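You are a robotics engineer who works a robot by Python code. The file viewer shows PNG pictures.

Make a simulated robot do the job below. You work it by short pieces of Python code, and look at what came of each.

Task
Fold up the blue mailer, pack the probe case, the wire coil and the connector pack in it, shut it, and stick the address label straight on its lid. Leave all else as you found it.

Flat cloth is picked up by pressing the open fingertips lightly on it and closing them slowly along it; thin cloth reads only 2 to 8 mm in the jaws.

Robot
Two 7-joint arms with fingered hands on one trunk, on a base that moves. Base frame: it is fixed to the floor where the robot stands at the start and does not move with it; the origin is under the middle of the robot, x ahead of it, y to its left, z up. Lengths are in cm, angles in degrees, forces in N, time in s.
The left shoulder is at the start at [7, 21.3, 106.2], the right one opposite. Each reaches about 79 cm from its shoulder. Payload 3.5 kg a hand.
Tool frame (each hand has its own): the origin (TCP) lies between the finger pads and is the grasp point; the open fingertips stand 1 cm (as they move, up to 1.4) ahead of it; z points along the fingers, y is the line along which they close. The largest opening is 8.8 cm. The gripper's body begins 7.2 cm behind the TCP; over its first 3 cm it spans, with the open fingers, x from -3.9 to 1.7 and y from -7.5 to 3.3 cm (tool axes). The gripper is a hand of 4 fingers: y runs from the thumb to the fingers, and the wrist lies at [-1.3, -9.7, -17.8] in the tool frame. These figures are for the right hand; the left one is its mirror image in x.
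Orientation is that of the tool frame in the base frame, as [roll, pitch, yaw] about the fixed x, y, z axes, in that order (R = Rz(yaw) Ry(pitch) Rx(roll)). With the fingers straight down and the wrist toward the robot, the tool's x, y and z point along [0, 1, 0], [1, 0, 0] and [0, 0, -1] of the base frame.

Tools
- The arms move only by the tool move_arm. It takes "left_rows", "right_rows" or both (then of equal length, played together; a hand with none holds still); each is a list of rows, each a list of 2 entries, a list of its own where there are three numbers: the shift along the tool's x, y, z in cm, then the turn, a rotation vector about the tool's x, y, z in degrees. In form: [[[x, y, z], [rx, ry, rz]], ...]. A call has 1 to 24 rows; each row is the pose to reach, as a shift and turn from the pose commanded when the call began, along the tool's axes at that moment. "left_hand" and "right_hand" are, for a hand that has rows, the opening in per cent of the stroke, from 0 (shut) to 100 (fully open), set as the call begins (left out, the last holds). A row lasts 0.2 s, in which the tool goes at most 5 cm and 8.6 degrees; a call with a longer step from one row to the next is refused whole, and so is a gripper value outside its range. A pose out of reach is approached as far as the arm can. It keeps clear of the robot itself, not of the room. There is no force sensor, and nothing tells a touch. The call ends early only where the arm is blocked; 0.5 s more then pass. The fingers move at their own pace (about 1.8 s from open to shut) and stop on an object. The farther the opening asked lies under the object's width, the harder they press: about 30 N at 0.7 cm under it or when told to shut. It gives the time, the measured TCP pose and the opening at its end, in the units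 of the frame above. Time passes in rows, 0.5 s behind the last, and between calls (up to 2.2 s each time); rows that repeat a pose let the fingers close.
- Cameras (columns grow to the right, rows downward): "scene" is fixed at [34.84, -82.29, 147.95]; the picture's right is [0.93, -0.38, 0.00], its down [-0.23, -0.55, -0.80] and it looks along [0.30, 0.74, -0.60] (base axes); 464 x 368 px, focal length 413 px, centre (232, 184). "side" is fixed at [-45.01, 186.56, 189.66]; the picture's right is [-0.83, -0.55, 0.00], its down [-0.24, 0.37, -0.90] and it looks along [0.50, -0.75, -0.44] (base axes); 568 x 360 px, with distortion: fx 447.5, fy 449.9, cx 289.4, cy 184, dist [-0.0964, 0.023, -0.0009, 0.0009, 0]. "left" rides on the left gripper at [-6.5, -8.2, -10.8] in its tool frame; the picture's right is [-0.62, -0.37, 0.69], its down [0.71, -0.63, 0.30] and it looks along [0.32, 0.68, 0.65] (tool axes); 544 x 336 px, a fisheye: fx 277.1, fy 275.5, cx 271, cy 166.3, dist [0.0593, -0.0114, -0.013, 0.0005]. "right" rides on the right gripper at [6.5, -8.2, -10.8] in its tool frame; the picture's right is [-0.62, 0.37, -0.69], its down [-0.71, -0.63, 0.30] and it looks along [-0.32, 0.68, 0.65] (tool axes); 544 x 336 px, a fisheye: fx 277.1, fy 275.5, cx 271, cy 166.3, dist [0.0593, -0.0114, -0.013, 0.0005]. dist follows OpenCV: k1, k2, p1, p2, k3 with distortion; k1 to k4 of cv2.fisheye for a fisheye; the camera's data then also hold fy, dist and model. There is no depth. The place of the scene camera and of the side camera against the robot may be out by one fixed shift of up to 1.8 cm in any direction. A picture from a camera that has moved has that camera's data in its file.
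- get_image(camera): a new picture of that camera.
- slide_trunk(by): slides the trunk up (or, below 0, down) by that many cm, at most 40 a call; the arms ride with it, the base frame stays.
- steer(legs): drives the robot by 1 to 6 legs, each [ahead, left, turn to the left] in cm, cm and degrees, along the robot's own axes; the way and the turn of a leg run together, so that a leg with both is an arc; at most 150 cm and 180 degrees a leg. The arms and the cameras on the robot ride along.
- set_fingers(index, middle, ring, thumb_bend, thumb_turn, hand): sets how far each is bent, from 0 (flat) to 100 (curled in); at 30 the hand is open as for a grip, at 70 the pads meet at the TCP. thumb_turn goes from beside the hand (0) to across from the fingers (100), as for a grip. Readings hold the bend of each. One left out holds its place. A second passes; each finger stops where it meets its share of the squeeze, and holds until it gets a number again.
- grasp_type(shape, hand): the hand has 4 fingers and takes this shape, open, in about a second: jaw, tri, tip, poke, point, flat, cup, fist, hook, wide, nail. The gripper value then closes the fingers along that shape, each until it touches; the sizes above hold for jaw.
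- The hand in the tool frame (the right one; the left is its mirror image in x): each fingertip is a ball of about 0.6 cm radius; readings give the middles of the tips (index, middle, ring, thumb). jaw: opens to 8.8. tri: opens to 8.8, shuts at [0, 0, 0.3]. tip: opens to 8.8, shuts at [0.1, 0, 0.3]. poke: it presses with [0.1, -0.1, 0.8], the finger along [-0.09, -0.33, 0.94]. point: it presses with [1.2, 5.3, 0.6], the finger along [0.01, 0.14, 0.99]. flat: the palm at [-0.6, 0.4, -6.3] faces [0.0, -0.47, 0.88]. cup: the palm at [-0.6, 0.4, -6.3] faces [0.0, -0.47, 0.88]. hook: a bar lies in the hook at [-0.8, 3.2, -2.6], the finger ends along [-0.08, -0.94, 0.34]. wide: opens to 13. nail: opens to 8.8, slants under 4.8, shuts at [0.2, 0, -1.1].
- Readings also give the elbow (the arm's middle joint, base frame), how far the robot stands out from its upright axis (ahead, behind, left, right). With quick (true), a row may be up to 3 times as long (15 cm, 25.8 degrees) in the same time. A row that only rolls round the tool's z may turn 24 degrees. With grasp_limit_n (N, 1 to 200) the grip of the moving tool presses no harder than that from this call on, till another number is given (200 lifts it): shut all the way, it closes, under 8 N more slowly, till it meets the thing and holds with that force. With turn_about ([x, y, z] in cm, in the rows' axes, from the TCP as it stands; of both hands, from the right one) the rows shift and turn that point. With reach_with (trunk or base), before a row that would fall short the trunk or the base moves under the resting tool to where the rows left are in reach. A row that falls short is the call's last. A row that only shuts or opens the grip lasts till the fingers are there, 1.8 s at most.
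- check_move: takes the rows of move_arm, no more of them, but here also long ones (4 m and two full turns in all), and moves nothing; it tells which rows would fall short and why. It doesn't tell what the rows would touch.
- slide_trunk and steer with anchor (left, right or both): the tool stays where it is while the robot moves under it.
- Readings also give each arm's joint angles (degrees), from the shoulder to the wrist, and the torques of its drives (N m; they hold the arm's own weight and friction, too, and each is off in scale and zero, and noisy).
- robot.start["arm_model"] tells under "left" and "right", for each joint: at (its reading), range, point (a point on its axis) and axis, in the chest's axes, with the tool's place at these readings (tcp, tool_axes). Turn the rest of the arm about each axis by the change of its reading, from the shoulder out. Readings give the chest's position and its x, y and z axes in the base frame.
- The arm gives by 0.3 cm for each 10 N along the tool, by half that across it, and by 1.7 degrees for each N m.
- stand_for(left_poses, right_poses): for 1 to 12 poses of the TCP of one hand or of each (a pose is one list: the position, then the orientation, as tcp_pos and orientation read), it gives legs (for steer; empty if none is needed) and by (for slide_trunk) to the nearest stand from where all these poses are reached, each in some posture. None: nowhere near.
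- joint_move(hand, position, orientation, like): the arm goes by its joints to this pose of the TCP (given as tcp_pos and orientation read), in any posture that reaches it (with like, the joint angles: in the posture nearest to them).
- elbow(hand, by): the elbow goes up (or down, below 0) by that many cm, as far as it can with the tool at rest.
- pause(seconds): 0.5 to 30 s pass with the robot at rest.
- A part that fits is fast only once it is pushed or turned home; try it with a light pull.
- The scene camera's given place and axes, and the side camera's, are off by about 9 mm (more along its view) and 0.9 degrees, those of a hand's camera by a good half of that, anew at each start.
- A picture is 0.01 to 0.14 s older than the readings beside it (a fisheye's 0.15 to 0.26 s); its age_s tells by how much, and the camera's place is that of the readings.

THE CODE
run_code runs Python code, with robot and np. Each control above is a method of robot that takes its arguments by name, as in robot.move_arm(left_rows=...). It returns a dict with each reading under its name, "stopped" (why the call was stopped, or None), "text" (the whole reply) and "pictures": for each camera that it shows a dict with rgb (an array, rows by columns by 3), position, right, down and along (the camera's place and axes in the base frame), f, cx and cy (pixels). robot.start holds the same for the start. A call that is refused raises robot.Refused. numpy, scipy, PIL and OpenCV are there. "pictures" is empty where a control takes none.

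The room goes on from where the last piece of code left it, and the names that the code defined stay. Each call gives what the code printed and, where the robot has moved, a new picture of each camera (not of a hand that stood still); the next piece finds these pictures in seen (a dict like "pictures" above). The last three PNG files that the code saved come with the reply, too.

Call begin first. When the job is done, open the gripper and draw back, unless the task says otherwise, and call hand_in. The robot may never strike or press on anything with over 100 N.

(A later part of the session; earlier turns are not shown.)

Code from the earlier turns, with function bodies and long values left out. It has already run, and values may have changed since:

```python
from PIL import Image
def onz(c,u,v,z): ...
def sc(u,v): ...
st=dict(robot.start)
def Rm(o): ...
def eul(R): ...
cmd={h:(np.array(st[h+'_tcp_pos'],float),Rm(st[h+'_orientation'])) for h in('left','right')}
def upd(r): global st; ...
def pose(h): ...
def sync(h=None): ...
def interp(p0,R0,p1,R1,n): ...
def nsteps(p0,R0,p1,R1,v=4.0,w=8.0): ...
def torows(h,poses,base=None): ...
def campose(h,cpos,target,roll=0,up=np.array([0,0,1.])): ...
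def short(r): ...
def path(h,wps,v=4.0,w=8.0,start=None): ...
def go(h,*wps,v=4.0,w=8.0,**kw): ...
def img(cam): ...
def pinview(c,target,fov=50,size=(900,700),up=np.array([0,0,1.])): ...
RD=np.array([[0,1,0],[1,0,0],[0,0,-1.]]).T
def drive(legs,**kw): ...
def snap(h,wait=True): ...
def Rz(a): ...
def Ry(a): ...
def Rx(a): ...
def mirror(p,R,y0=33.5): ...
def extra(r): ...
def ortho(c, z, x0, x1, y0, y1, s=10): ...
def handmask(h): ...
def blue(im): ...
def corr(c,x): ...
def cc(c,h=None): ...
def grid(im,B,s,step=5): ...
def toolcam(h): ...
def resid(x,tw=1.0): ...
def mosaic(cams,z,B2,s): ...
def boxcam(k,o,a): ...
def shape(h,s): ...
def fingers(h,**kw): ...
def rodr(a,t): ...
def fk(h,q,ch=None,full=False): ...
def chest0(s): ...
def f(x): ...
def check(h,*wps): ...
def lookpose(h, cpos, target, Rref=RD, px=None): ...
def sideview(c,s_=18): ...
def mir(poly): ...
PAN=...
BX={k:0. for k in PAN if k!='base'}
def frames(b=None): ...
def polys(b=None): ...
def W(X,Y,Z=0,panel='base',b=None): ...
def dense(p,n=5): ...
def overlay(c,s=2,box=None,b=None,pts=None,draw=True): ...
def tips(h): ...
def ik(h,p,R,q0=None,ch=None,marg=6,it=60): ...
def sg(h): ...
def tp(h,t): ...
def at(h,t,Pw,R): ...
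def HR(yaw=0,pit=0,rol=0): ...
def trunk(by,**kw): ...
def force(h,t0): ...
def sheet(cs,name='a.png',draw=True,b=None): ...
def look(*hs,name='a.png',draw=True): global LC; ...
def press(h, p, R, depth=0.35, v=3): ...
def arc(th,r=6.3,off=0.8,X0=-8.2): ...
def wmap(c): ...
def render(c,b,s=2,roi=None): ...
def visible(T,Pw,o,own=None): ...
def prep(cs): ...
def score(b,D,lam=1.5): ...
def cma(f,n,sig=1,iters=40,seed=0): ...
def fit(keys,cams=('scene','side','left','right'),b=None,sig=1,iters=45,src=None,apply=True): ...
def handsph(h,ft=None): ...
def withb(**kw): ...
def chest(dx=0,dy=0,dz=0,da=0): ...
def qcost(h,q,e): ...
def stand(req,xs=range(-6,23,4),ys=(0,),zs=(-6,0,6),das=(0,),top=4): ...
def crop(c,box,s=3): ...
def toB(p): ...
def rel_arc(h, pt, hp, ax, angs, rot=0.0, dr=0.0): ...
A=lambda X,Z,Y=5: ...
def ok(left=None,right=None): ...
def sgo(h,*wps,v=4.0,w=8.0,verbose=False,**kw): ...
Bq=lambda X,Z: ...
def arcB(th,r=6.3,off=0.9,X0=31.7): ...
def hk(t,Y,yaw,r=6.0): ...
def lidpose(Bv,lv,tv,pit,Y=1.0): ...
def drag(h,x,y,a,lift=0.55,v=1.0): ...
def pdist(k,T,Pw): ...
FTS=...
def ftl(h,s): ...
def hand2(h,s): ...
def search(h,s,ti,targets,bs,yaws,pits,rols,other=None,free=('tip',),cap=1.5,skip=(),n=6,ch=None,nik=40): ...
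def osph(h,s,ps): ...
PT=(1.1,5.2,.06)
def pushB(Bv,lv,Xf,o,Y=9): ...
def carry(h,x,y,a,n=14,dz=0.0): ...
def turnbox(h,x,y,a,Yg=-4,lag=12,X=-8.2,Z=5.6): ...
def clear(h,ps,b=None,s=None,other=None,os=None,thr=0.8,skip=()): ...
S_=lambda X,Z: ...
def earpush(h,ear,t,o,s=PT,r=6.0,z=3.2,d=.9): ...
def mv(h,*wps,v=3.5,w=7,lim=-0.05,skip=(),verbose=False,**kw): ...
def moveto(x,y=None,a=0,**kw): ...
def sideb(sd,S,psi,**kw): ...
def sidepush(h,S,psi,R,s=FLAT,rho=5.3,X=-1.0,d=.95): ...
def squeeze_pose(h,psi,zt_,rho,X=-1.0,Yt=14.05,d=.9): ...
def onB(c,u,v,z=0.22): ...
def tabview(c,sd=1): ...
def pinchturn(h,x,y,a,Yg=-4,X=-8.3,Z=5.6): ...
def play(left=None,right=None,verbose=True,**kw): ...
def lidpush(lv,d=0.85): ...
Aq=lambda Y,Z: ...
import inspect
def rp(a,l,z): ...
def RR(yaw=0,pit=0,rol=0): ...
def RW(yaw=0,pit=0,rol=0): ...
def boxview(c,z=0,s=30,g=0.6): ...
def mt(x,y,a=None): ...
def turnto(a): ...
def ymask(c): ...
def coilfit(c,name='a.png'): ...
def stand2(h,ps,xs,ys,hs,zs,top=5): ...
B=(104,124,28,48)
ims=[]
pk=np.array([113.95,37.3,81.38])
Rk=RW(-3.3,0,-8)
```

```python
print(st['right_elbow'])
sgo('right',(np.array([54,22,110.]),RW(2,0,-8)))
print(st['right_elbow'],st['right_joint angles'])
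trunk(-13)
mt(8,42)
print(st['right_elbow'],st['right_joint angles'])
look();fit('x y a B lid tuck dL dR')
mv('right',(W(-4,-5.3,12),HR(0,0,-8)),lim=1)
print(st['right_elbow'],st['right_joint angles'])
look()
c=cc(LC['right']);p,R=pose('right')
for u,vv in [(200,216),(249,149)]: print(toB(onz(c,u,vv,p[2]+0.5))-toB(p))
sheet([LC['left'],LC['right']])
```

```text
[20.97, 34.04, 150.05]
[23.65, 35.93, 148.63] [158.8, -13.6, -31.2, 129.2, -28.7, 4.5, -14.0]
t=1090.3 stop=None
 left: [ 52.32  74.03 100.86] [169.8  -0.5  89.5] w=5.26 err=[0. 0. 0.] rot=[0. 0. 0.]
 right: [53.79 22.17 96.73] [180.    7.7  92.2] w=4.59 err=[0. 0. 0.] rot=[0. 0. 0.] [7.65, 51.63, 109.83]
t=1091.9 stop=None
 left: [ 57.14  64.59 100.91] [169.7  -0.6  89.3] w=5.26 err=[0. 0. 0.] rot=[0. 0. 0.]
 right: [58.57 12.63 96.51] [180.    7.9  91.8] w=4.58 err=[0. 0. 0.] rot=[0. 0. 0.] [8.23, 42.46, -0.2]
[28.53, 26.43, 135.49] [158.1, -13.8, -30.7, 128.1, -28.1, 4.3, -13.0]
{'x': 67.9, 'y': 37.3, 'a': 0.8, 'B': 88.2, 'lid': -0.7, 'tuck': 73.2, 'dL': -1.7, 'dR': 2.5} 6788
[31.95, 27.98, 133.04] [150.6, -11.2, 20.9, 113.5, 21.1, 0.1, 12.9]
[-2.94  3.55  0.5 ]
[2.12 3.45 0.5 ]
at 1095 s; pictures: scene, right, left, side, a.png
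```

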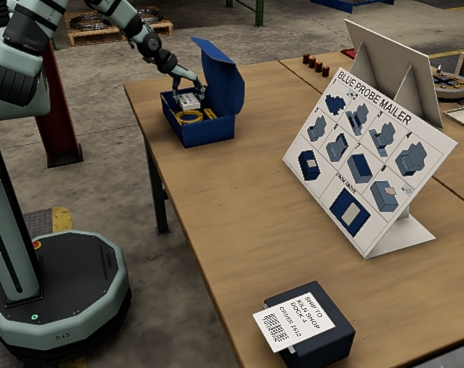

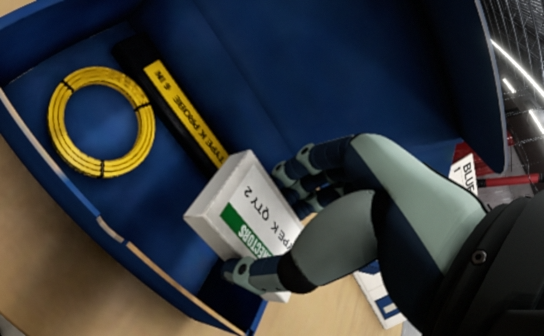

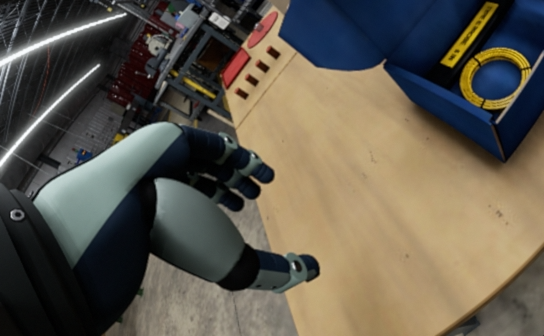

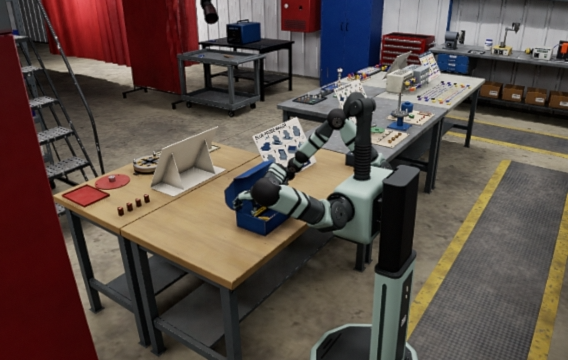

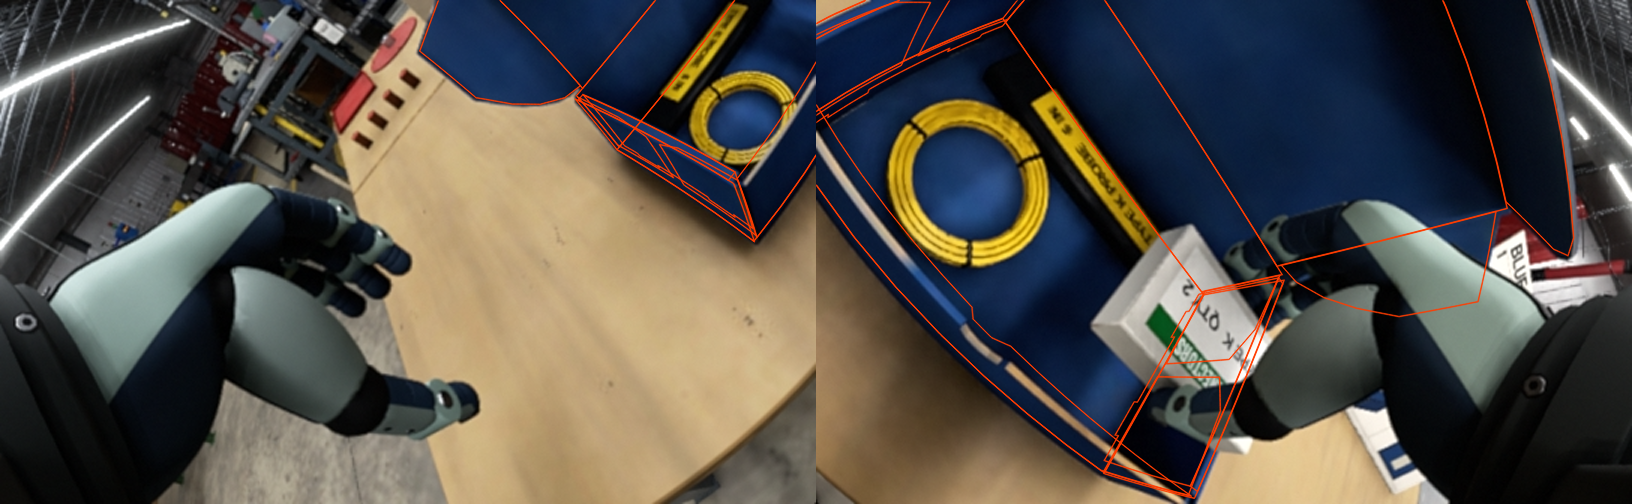

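```python
Rq=HR(0.5,0,-8);pq=W(-1.0,-4.2,1.5)
mv('right',(pq+[0,0,7],Rq),v=2.5,lim=0.6);sync('right')
mv('right',(pq+[0,0,1.5],Rq),v=2,lim=0.4);sync('right');t0=np.array(st['right_joint torques'])
go('right',(pq,Rq),v=.5);print(force('right',t0))
play(right=[cmd['right']]*5,right_hand=66,verbose=False)
go('right',(pq+[0,0,3],Rq),v=1,verbose=False)
mv('right',(pq+[-1,0,10],Rq),(W(-6,-6,13),HR(0,5)),v=2.5,lim=0.4)
look();fit('x y a B lid tuck dL dR')
Image.fromarray(boxview(cc(LC['right']),1.9)).save('a.png')
```

```text
t=1098.6 stop=None
 left: [ 57.15  64.93 100.77] [169.5  -0.5  89.4] w=5.26 err=[ 0.01  0.34 -0.14] rot=[-0.1 -0.2  0.1]
 right: [66.74 33.03 81.49] [-179.8    8.    91.1] w=4.57 err=[-0.21 -0.04 -0.09] rot=[-0.    0.2  -0.23]
[0.3  0.67 1.43]
{'x': 67.7, 'y': 37.3, 'a': 1.2, 'B': 88.7, 'lid': -2.7, 'tuck': 76.2, 'dL': -4.0, 'dR': 3.2} 9846
at 1104 s; pictures: scene, right, side, a.png
```

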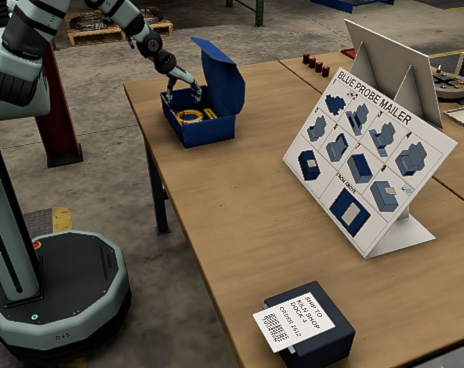

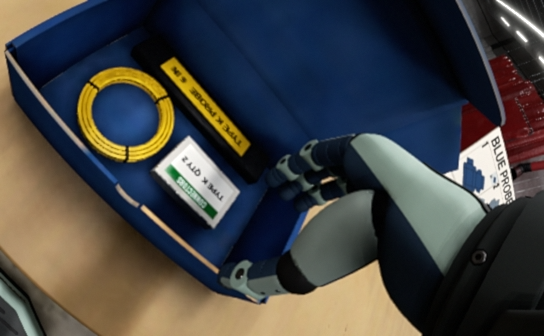

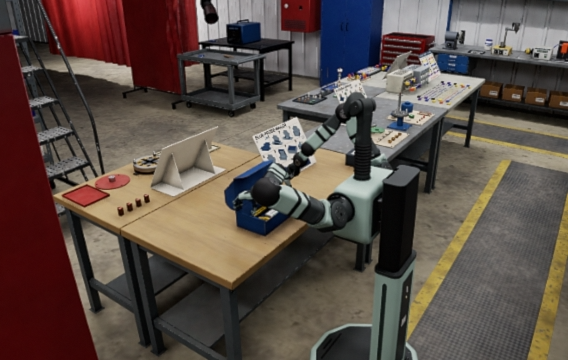

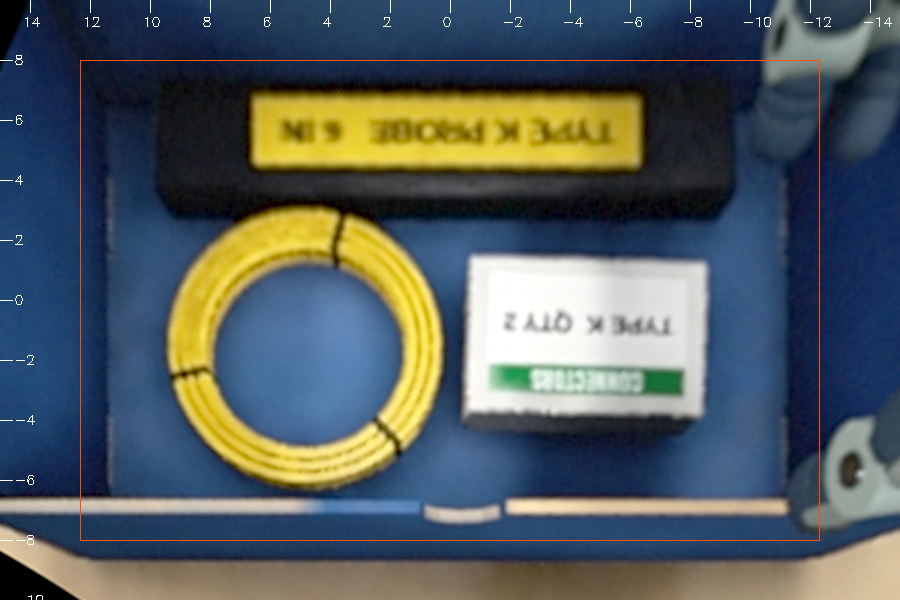

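```python
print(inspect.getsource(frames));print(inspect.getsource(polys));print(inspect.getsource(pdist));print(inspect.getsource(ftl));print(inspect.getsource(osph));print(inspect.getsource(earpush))
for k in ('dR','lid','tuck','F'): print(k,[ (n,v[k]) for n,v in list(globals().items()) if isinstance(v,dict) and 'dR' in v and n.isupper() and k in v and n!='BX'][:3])
print(PT,FTS.keys())
```

```text
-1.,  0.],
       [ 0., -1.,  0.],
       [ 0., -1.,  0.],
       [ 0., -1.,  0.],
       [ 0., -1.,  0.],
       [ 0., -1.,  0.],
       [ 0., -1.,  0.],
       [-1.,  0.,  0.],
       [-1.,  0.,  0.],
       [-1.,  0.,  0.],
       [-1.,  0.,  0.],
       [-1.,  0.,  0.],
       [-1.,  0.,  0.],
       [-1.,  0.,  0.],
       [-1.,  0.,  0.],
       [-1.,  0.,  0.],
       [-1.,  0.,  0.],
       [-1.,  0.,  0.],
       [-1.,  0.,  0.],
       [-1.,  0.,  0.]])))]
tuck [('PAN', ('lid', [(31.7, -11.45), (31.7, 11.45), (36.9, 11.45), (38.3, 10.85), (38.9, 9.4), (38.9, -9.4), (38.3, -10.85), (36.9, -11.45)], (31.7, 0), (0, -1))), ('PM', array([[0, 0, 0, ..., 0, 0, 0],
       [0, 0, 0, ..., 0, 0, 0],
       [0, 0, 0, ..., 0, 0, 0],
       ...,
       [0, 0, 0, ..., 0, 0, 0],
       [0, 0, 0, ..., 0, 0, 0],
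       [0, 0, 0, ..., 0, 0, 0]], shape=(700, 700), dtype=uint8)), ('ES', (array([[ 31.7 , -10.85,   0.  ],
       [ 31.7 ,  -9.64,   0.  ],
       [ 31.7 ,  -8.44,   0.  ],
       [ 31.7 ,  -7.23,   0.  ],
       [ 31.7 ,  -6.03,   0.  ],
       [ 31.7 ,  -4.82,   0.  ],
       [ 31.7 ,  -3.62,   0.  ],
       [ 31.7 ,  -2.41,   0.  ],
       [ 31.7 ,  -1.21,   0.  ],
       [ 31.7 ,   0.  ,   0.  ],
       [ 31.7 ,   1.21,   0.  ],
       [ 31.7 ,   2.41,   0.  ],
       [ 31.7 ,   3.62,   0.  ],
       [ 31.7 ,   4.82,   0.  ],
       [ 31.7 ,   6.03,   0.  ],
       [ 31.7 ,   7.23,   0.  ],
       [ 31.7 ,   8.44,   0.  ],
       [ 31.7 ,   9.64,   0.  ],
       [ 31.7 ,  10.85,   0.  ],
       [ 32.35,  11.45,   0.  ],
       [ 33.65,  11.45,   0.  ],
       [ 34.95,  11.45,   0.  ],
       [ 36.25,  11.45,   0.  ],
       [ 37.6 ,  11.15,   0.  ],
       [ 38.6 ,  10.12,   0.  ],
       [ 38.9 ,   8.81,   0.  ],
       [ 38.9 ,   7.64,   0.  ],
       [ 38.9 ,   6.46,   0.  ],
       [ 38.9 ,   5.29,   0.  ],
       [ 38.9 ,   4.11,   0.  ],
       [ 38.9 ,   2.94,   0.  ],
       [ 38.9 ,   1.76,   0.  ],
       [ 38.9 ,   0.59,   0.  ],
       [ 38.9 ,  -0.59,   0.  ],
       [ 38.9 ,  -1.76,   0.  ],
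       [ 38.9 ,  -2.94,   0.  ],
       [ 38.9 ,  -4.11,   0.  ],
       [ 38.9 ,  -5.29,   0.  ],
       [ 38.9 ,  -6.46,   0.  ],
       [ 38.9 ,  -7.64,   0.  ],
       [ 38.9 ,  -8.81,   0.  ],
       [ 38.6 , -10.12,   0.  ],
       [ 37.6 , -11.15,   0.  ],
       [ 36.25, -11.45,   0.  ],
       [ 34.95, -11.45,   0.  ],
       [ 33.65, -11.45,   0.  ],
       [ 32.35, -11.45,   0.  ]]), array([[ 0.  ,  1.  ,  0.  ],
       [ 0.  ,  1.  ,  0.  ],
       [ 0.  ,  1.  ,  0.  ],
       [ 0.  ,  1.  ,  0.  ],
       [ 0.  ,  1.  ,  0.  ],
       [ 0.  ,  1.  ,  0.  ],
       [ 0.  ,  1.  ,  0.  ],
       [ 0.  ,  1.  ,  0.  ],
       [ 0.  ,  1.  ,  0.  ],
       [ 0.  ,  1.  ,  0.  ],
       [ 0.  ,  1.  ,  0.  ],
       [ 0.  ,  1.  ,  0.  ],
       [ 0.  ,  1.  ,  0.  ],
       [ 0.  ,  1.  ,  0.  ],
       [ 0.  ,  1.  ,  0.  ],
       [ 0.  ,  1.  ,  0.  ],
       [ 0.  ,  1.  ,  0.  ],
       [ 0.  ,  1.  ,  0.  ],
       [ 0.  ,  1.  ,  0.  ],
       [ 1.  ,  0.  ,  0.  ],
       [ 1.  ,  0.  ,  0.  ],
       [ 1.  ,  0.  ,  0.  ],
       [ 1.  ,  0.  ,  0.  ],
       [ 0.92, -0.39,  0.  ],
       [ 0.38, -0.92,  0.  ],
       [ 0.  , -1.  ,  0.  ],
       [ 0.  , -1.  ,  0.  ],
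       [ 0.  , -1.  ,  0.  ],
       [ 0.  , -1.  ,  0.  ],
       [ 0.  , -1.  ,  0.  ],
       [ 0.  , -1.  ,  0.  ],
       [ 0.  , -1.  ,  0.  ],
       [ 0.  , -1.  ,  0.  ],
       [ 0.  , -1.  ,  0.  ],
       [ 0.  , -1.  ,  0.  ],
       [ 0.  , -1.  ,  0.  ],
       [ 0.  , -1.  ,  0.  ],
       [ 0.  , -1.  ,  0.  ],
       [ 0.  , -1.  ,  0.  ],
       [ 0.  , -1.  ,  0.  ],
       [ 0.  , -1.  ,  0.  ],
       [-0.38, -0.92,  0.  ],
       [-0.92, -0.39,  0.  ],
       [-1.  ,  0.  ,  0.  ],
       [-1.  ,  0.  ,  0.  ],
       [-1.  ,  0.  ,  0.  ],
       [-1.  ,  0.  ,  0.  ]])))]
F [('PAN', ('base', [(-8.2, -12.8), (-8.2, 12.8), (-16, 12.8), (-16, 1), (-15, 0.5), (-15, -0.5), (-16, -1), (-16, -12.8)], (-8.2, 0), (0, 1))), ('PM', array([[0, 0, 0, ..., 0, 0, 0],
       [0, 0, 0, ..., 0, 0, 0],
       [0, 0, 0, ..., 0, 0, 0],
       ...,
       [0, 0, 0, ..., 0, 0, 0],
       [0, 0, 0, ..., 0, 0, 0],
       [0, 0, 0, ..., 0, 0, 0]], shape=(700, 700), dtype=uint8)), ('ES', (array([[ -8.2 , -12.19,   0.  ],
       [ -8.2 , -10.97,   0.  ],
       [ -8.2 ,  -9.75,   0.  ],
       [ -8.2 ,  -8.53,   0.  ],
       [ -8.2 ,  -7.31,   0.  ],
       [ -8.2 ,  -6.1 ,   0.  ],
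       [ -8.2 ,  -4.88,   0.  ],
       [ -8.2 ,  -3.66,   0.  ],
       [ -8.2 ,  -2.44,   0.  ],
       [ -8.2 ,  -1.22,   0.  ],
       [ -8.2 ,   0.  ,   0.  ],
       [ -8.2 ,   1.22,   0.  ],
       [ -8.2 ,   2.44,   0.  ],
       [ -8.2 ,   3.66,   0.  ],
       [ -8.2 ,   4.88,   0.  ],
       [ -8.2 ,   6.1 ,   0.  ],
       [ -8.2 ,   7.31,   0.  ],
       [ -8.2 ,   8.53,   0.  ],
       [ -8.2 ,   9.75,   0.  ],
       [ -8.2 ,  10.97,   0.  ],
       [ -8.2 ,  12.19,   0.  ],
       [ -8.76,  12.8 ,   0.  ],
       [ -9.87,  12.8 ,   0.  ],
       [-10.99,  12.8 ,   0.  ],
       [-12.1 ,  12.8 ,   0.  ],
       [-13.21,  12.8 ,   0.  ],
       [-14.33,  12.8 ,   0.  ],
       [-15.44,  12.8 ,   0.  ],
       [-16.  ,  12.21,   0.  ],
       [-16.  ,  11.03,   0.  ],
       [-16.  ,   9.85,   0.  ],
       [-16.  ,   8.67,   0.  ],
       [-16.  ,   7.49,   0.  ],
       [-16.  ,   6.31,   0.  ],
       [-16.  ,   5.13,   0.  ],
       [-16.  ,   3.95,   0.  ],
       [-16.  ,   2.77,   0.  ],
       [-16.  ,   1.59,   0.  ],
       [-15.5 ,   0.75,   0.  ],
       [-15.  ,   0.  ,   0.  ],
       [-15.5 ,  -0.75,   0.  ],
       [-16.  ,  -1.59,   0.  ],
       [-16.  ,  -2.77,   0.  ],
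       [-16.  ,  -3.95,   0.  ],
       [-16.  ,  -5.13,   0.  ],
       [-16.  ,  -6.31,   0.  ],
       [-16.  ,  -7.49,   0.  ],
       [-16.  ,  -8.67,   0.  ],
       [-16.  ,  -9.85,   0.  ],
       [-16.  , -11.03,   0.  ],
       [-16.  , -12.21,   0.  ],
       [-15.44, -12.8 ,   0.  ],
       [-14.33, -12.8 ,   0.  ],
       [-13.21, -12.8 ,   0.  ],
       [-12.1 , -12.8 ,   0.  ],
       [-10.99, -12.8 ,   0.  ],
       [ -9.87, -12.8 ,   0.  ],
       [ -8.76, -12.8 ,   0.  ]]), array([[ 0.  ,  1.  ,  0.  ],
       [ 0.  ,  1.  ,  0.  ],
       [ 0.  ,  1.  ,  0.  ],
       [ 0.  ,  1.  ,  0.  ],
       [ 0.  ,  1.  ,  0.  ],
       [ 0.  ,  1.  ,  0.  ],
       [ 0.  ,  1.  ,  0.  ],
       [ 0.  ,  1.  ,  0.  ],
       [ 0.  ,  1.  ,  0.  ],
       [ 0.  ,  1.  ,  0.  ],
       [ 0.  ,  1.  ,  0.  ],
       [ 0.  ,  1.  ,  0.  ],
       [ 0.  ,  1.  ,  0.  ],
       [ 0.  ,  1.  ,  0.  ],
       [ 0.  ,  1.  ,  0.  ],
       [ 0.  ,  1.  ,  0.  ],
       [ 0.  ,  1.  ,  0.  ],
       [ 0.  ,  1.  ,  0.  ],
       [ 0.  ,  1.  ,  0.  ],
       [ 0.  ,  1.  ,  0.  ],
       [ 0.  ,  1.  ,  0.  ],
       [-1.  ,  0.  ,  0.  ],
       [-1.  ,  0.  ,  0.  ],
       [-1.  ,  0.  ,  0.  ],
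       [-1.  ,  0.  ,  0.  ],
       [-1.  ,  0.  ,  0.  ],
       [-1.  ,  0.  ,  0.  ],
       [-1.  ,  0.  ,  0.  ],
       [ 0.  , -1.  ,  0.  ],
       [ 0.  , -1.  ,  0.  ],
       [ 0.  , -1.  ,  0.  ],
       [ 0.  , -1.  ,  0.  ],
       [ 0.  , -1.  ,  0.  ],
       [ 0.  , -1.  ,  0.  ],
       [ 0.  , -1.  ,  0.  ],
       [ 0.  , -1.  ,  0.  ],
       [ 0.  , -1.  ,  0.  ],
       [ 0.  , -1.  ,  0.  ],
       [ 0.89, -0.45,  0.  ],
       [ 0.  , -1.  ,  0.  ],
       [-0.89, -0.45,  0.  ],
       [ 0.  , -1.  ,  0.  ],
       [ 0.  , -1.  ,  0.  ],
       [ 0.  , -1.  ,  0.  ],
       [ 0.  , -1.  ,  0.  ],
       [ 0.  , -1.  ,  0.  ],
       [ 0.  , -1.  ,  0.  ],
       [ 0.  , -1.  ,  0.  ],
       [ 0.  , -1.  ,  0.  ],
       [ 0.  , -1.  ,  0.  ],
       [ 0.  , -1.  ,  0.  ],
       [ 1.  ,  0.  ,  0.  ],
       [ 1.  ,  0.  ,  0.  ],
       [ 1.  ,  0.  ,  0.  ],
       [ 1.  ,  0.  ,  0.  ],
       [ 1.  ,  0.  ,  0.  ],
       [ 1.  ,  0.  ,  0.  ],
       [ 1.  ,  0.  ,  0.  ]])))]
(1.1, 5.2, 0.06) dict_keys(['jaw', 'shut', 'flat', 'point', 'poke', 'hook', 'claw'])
at 1104 s; pictures: none, as the robot has not moved
```

```python
for k in ('dR','lid','B'): print(k,PAN[k])
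print(FTS)
print(toB(W(22,-17,0,'dR',withb(dR=90,lid=0,B=90))),toB(W(22,-17,-1,'dR',withb(dR=0,lid=0,B=90))),toB(W(31.7,0,0,'lid',withb(lid=90,B=90))))
```

```text
dR ('lid', [(16.2, -11.95), (16.6, -13.7), (18, -15.6), (20, -17.2), (22.8, -18.75), (28.6, -18.75), (31, -11.95)], (0, -11.95), (-1, 0))
lid ('B', [(15.85, -11.95), (15.85, 11.95), (31.7, 11.95), (31.7, -11.95)], (15.85, 0), (0, -1))
B ('base', [(8.15, -12.8), (8.15, 12.8), (15.85, 12.8), (15.85, -12.8)], (8.15, 0), (0, -1))
{'jaw': [[0.5, 4.9, 0.2], [-0.9, 5, 0.3], [-2.3, 5, 0], [0, -5, 0.1]], 'shut': [[0.5, 0.6, 0.3], [-0.9, 0.6, 0.3], [-2.3, 0.6, 0], [0, -0.7, 0.3]], 'flat': [[1, 8.14, -2.1], [-0.9, 8.9, -1.63], [-2.7, 8.2, -2.04], [3.4, 4.72, -3.95]], 'point': [[1.1, 5.2, 0.06], [-0.85, -0.65, -4.75], [-2.1, -0.8, -5.4], [1.45, 2.65, -2.25]], 'poke': [[0.2, 0, 0.33], [-0.65, -0.3, -4], [-2.05, -0.6, -4.6], [0.65, -0.25, -3.4]], 'hook': [[0.73, 2.85, -1.42], [-0.88, 3.07, -0.88], [-2.43, 2.6, -1.28], [4.1, 4.07, -3.48]], 'claw': [[0.5, 4.9, 0.2], [-0.9, 5, 0.3], [-2.3, 5, 0], [3.4, 4.72, -3.95]]}
[  3.1  -11.95  13.85] [  9.15 -17.    13.85] [-7.7 -0.   7.7]
at 1104 s; pictures: none, as the robot has not moved
```

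```python
BX.update(B=89,lid=-1,tuck=73,dL=-1,dR=1)
def dstate(k,t): return withb(**{k:t,'lid':float(np.interp(t,[0,15,45,90,135],[BX['lid'],9,9,3,0]))})
def dtarget(k,t,Xf=23.0,r=5.4,d=0.8,b=None): return W(Xf,(11.95+r)*(1 if k=='dL' else -1),-d,k,b or dstate(k,t))
TH=[0,20,45,70,95,115,133]
hold=(W(-1.3,-3.6,3.1),HR(-50,-5))
FTS['half']=[[0.5,2.0,0.3],[-0.9,2.0,0.35],[-2.3,2.0,0],[0,-2.1,0.35]]
print(clear('left',hold,withb(dR=133),'half',thr=2,other=(np.array([0,0,0.]),RD)))
for s in ('point','poke'):
    res=search('right',s,0,[dtarget('dR',t) for t in TH],[dstate('dR',t) for t in TH],range(0,136,15),range(-75,16,15),range(-45,46,15),other=osph('left','half',hold),n=6,nik=25)
```

```text
base/tip3:1.9@0 table/tip3:2.0@0
point (0.14, (15, 0, 45), -0.04, 0.2, [133, 30, 2, 94, -38, -21, -6])
point (0.91, (30, -15, 45), -0.02, 8.6, [103, 55, 59, 83, 1, -41, -50])
point (1.06, (15, -15, 45), -0.35, 0.0, [128, 35, 3, 97, -45, -10, -22])
point (1.18, (30, 0, 30), -0.29, 3.1, [133, 23, 1, 85, -37, -32, -16])
point (1.23, (15, 15, 45), -0.33, 2.4, [134, 26, 5, 86, -31, -36, 8])
point (1.27, (0, 0, 45), -0.42, 0.0, [140, 28, 1, 108, -29, -1, -1])
poke (1.81, (0, -30, 45), -0.6, 0.0, [125, 32, 6, 102, -49, 18, -30])
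poke (2.04, (0, -15, 45), -0.68, 0.0, [132, 28, 5, 101, -36, 8, -11])
poke (2.08, (15, -45, 45), -0.59, 3.2, [105, 45, 30, 87, -53, -8, -48])
poke (2.44, (0, -75, 30), -0.72, 2.8, [77, 46, 55, 95, -74, 12, -103])
poke (2.49, (15, -75, 15), -0.72, 3.3, [81, 46, 50, 96, -74, 12, -104])
poke (2.56, (15, -60, 30), -0.72, 4.0, [105, 39, 19, 93, -72, 13, -70])
at 1104 s; pictures: none, as the robot has not moved
```

```python
hold=(W(-1.7,-4.0,2.0+0.95),HR(-55,0))
res=search('right','point',0,[dtarget('dR',t) for t in TH],[dstate('dR',t) for t in TH],range(5,46,8),range(-16,17,8),range(40,76,8),other=osph('left','half',hold),n=4,nik=20)
oR=res[0][1]
ps=[at('right',PT,dtarget('dR',t),HR(*oR)) for t in TH]
print(clear('right',ps,[dstate('dR',t) for t in TH],'point',other=hold,os='half',thr=1.0))
print([toB(p).round(1).tolist() for p,R in ps[::3]])
mv('right',(W(-7,-14,16),HR(8,0,15)),(W(-3,-26,18),HR(*oR)),lim=0.8)
shape('right','point')
play(left=[cmd['left']],left_hand=35,verbose=False)
mv('left',(W(-9,14,17),HR(-25,0)),(hold[0]+[-2,1,9],hold[1]),(hold[0]+[0,0,2],hold[1]),lim=0.8)
print(st['right_joint angles'],st['left_joint angles'],st['left_fingertips'])
print([toB(t).round(1).tolist() for t in tips('left')])
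```

```text
point (-0.03, (13, 8, 56), 0.06, 1.5, [129, 34, 7, 89, -38, -28, 6])
point (0.01, (13, 16, 64), 0.14, 3.1, [126, 38, 13, 85, -35, -36, 15])
point (0.01, (13, 16, 72), 0.12, 3.1, [120, 45, 23, 86, -32, -37, 14])
point (0.02, (5, 16, 64), -0.0, 0.2, [131, 37, 9, 95, -33, -24, 15])
dR/tip0:-0.0@6 dR/f0:0.1@0 dR/tip3:0.5@1
[[4.3, -19.2, 14.7], [-2.1, -16.4, 14.3], [-1.1, -10.7, 14.8]]
[132.3, 57.2, 18.1, 76.0, -16.1, -57.6, -10.9] [110.7, 3.4, 55.4, 81.9, 26.4, -3.8, -56.6] [[-0.49, 2.08, 0.28], [0.88, 2.06, 0.21], [2.27, 2.17, -0.02], [0.06, -2.14, 0.21]]
[[-0.6, -5.7, 4.4], [0.5, -4.8, 4.5], [1.7, -4.1, 4.7], [-2.5, -1.9, 4.5]]
at 1113 s; pictures: scene, right, left, side
```

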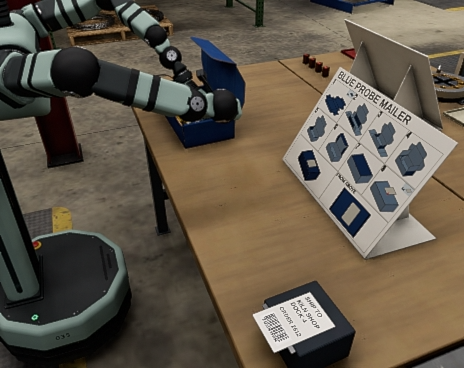

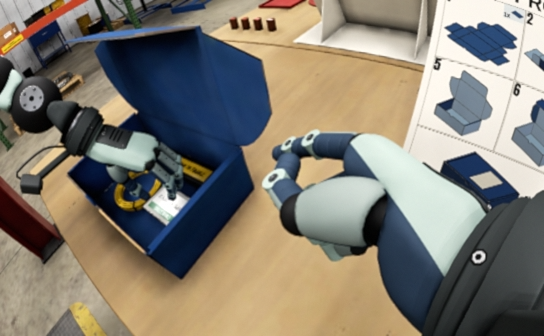

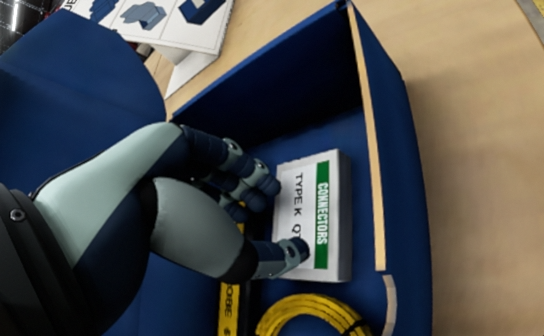

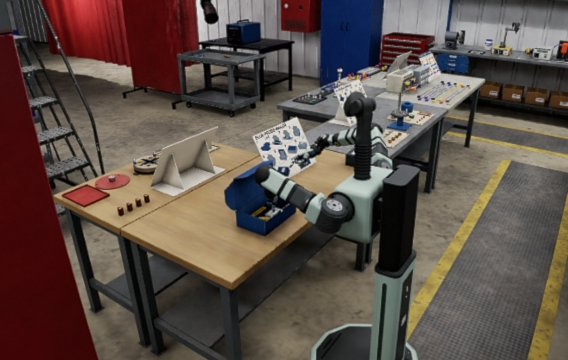

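```python
sync('left');go('left',(hold[0]+[0,0,1],hold[1]),v=1,verbose=False);sync('left')
press('left',hold[0],hold[1],0.55)
print(st['right_bend'],st['right_fingertips'])
fingers('right',thumb_bend=100,thumb_turn=100)
print(st['right_bend'],st['right_fingertips'])
print(clear('right',ps,[dstate('dR',t) for t in TH],None,thr=1.2))
look();fit('x y a B lid tuck dR',cams=('scene','side','right'))
sheet([LC['scene'],LC['right']])
```

```text
press left [-0.36 -0.08  0.55] tips z [82.75 82.82 83.05 82.85] F [-2.58  2.68 12.11]
[29.0, 100.0, 100.0, 98.0, 87.0] [[1.09, 5.25, -0.02], [-0.78, -0.57, -4.78], [-2.05, -0.77, -5.31], [1.47, 2.55, -2.32]]
[29.0, 100.0, 100.0, 100.0, 91.0] [[1.09, 5.25, -0.02], [-0.78, -0.57, -4.78], [-2.05, -0.77, -5.31], [1.08, 3.01, -2.96]]
dR/tip0:-0.0@6 dR/f0:0.1@0 dR/tip3:0.9@0
{'x': 67.7, 'y': 37.6, 'a': 1.6, 'B': 84.3, 'lid': 3.8, 'tuck': 72.4, 'dR': 2.2} 5929
at 1119 s; pictures: scene, right, left, side, a.png
```

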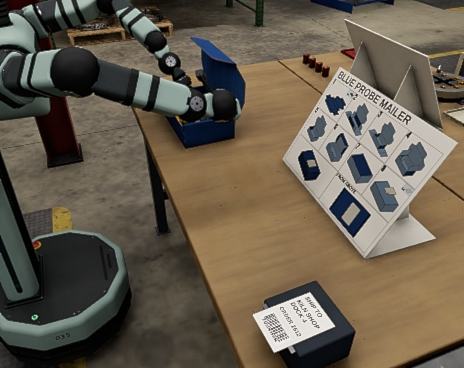

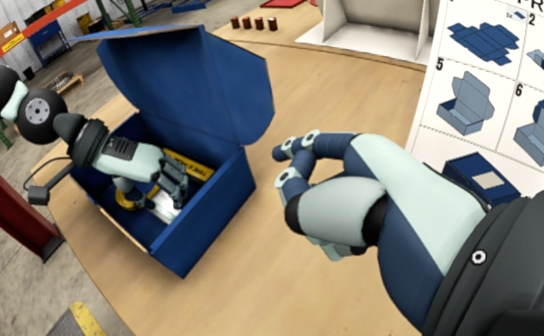

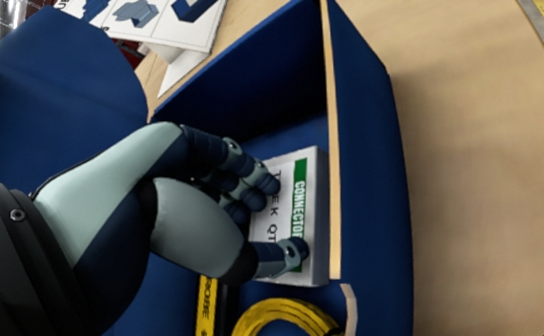

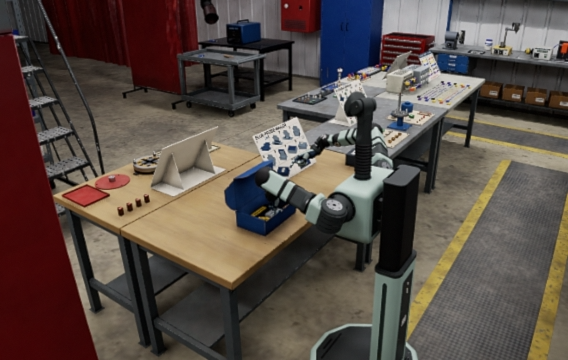

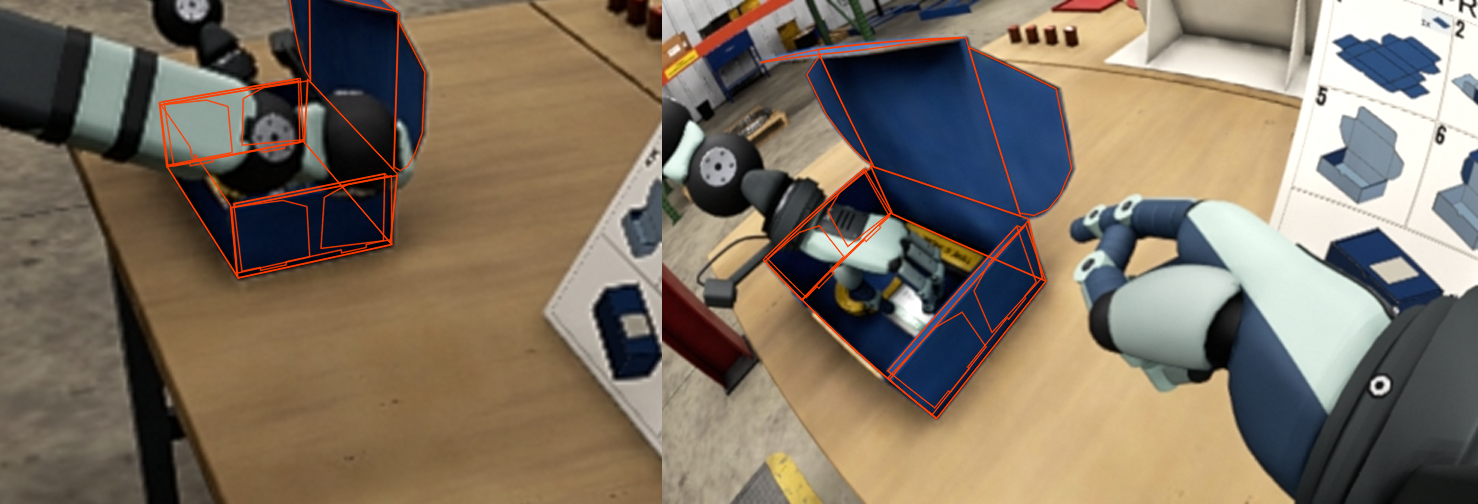

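```python
BX.update(B=88,lid=0,dR=2)
go('left',(cmd['left'][0]-[0,0,.25],None),v=.5,verbose=False)
Rr=HR(*oR)
mv('right',at('right',PT,W(23,-22,-2.2,'dR'),Rr),at('right',PT,W(23,-17.2,-2.0,'dR'),Rr),v=2.5,lim=0.3);sync('right')
ps=[at('right',PT,dtarget('dR',t,r=5.2),Rr) for t in np.arange(2,51,4)]
ok(right=ps);play(right=path('right',ps[:1],0.8)+ps)
look();fit('x y a lid dR',cams=('scene','side','right'),b=withb(dR=45,lid=8),sig=1.5)
sheet([LC['left'],LC['right']])
```

```text
t=1125.4 stop=None
 left: [66.04 33.01 83.09] [179.6   0.   36.6] w=3.24 err=[-0.08 -0.21  0.86] rot=[-0.32 -0.24  0.43]
 right: [67.29 19.77 94.12] [-167.   -55.    92.8] w=2.5 err=[-0.05 -0.12 -0.24] rot=[-0.15 -0.64 -1.04]
{'x': 67.6, 'y': 37.6, 'a': 1.2, 'lid': 18.0, 'dR': 88.3} 2658
at 1126 s; pictures: scene, right, side, a.png
```

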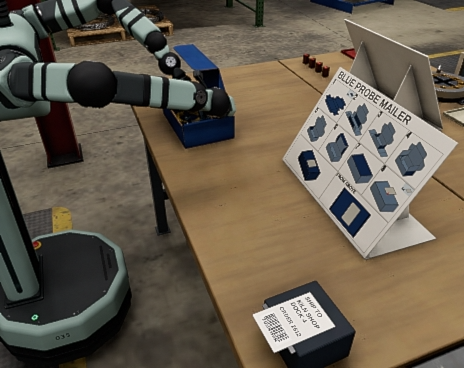

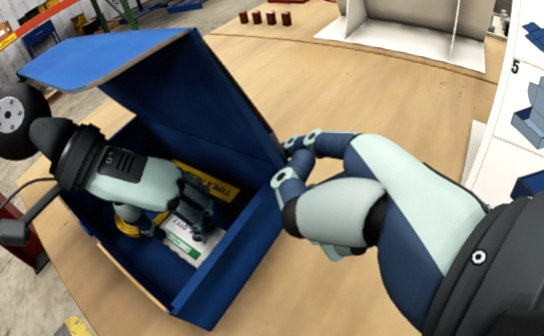

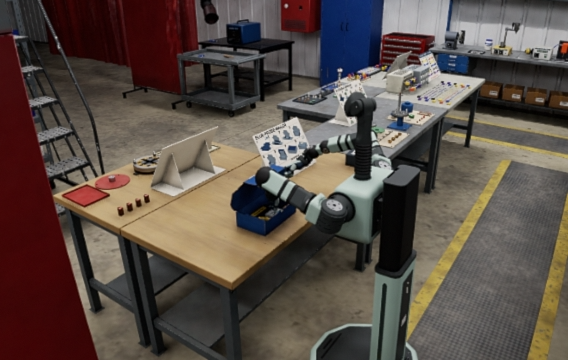

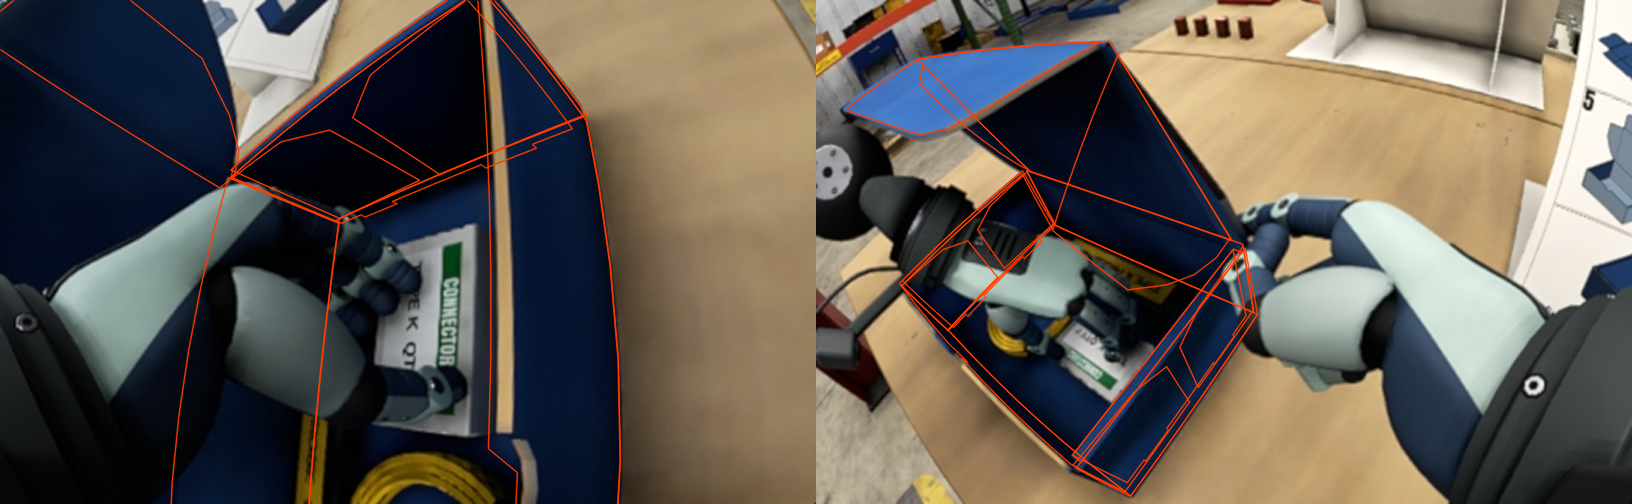

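```python
def dstate(k,t): return withb(**{k:t,'lid':float(np.interp(t,[0,15,50,90,135],[0,9,11,9,4]))})
ps=[at('right',PT,dtarget('dR',t,r=float(np.interp(t,[50,90],[5.2,4.9]))),Rr) for t in np.arange(54,136,4)]
ok(right=ps);play(right=ps)
look();fit('lid dR',cams=('scene','side','right','left'),b=withb(dR=130,lid=5),sig=1.0)
sheet([LC['left'],LC['right']])
```

```text
t=1130.9 stop=None
 left: [65.92 33.04 83.02] [179.9   0.1  36.4] w=2.98 err=[-0.2  -0.18  0.79] rot=[-0.14  0.02  0.23]
 right: [66.96 26.57 94.4 ] [-166.6  -55.1   92.5] w=2.33 err=[-0.01 -0.02 -0.23] rot=[-0.06 -0.41 -1.01]
{'lid': 3.8, 'dR': 139.8} 6305
at 1131 s; pictures: scene, right, side, a.png
```

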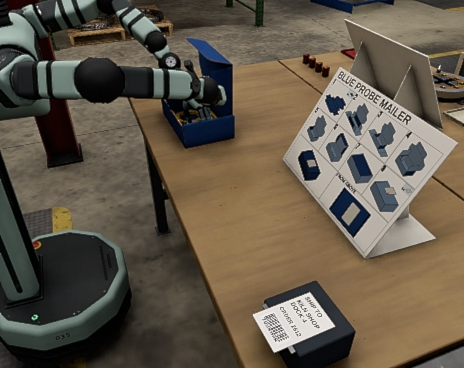

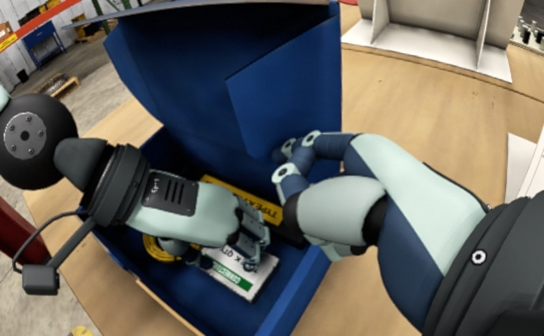

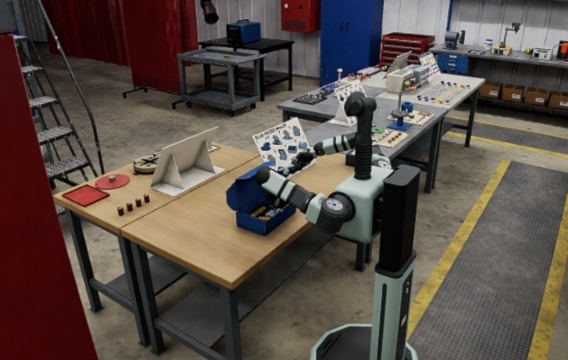

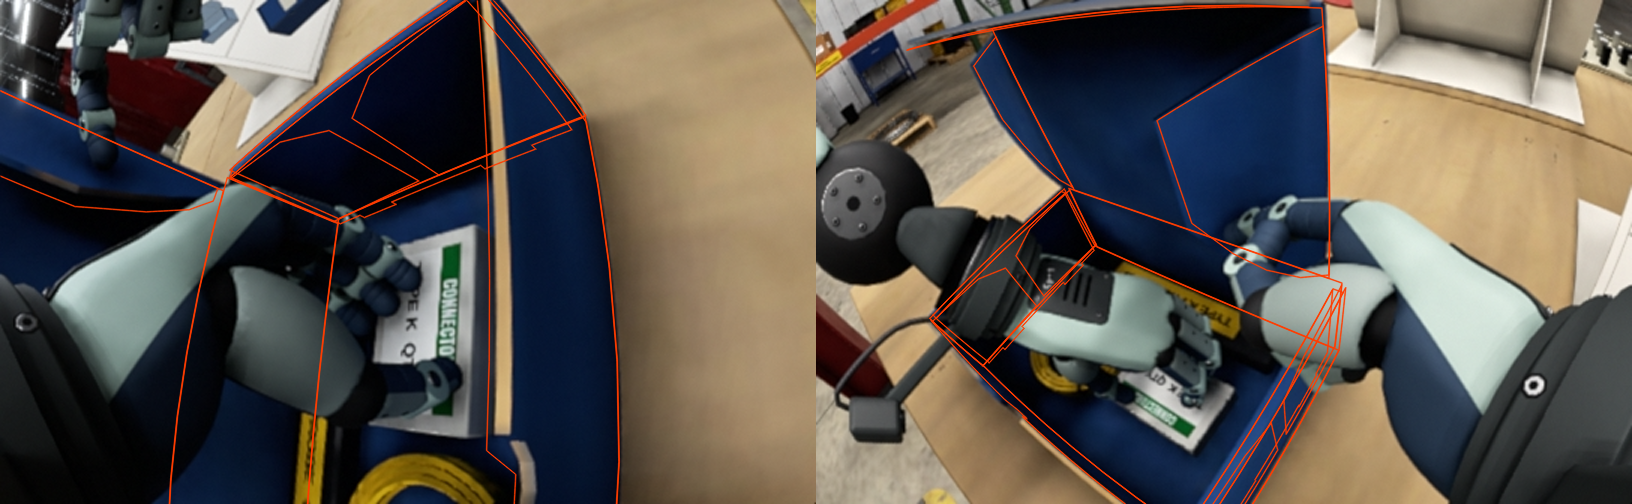

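```python
ps=[at('right',PT,dtarget('dR',t,r=4.9,b=withb(dR=t,lid=4)),Rr) for t in np.arange(128,69,-7)]
play(right=ps,verbose=False)
sgo('right',(cmd['right'][0]+[-3,-6,2],None),v=2.5)
look();fit('x y a lid tuck dR',cams=('scene','side','right','left'),b=withb(dR=95,lid=3),sig=1.0)
sheet([LC['left'],LC['right']])
```

```text
{'x': 67.6, 'y': 37.6, 'a': 1.7, 'lid': 5.5, 'tuck': 68.4, 'dR': 92.7} 4928
at 1136 s; pictures: scene, right, side, a.png
```

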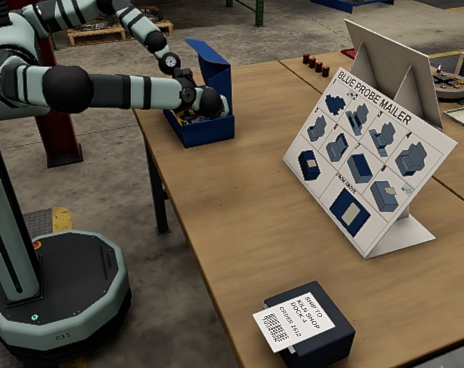

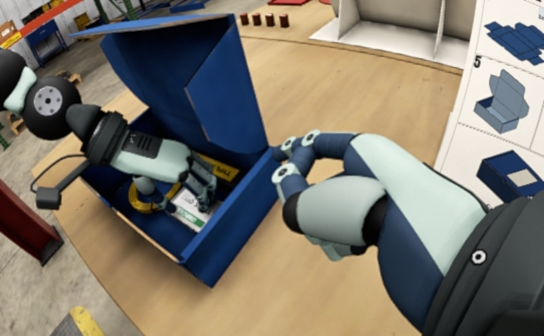

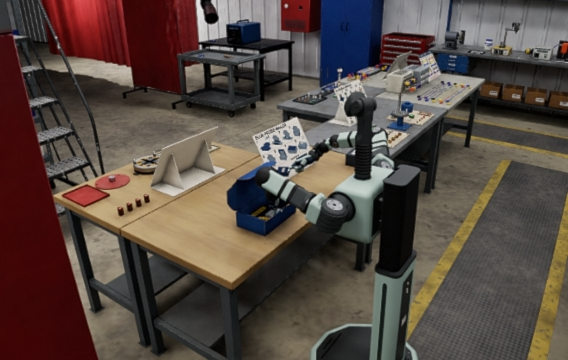

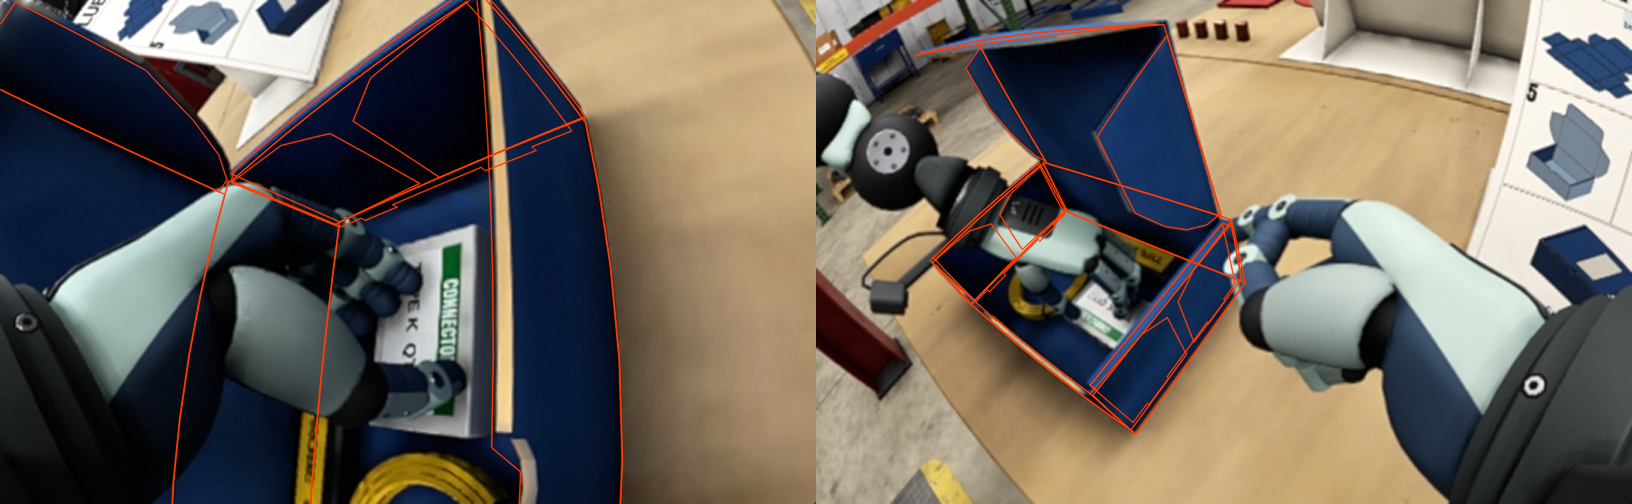

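```python
go('left',(cmd['left'][0]+[0,0,3],None),v=1.5,verbose=False)
Rl=HR(-oR[0],oR[1],-oR[2])
mv('left',(W(-5,-1,12.5),HR(-45,-5)),(W(-9,10,16),HR(-20,0,-10)),(W(-3,26,18),Rl),lim=0.6)
shape('left','point');fingers('left',thumb_bend=100,thumb_turn=100)
mv('right',(W(-9,-17,17),HR(25,0,20)),lim=0.6)
shape('right','jaw');play(right=[cmd['right']]*3,right_hand=14,verbose=False)
Rh=HR(50,0);ph=W(-1.6,4.7,1.2)+Rh@np.array([0.8,0,0])
mv('right',(W(-8,-2,13),HR(45,-5)),(ph+[-2,-1,9],Rh),(ph+[0,0,3.5],Rh),lim=0.6);sync('right')
look();fit('x y a lid tuck dR dL',cams=('scene','side','left'))
Image.fromarray(boxview(cc(LC['right']),1.3)).save('b.png')
sheet([LC['left'],LC['right']])
print([toB(t).round(1).tolist() for t in tips('right')],st['right_joint angles'],st['left_joint angles'])
```

```text
{'x': 67.7, 'y': 37.4, 'a': 0.5, 'lid': 4.7, 'tuck': 71.7, 'dR': 100.1, 'dL': 6.2} 3195
[[-1.5, 6.9, 4.4], [-0.4, 6.0, 4.4], [0.8, 5.2, 4.6], [-2.7, 4.7, 4.4]] [119.6, 11.4, 41.7, 94.7, 14.5, -2.7, -53.1] [117.8, 69.3, 61.0, 99.5, 26.5, -32.9, -26.7]
at 1152 s; pictures: scene, right, left, side, b.png, a.png
```

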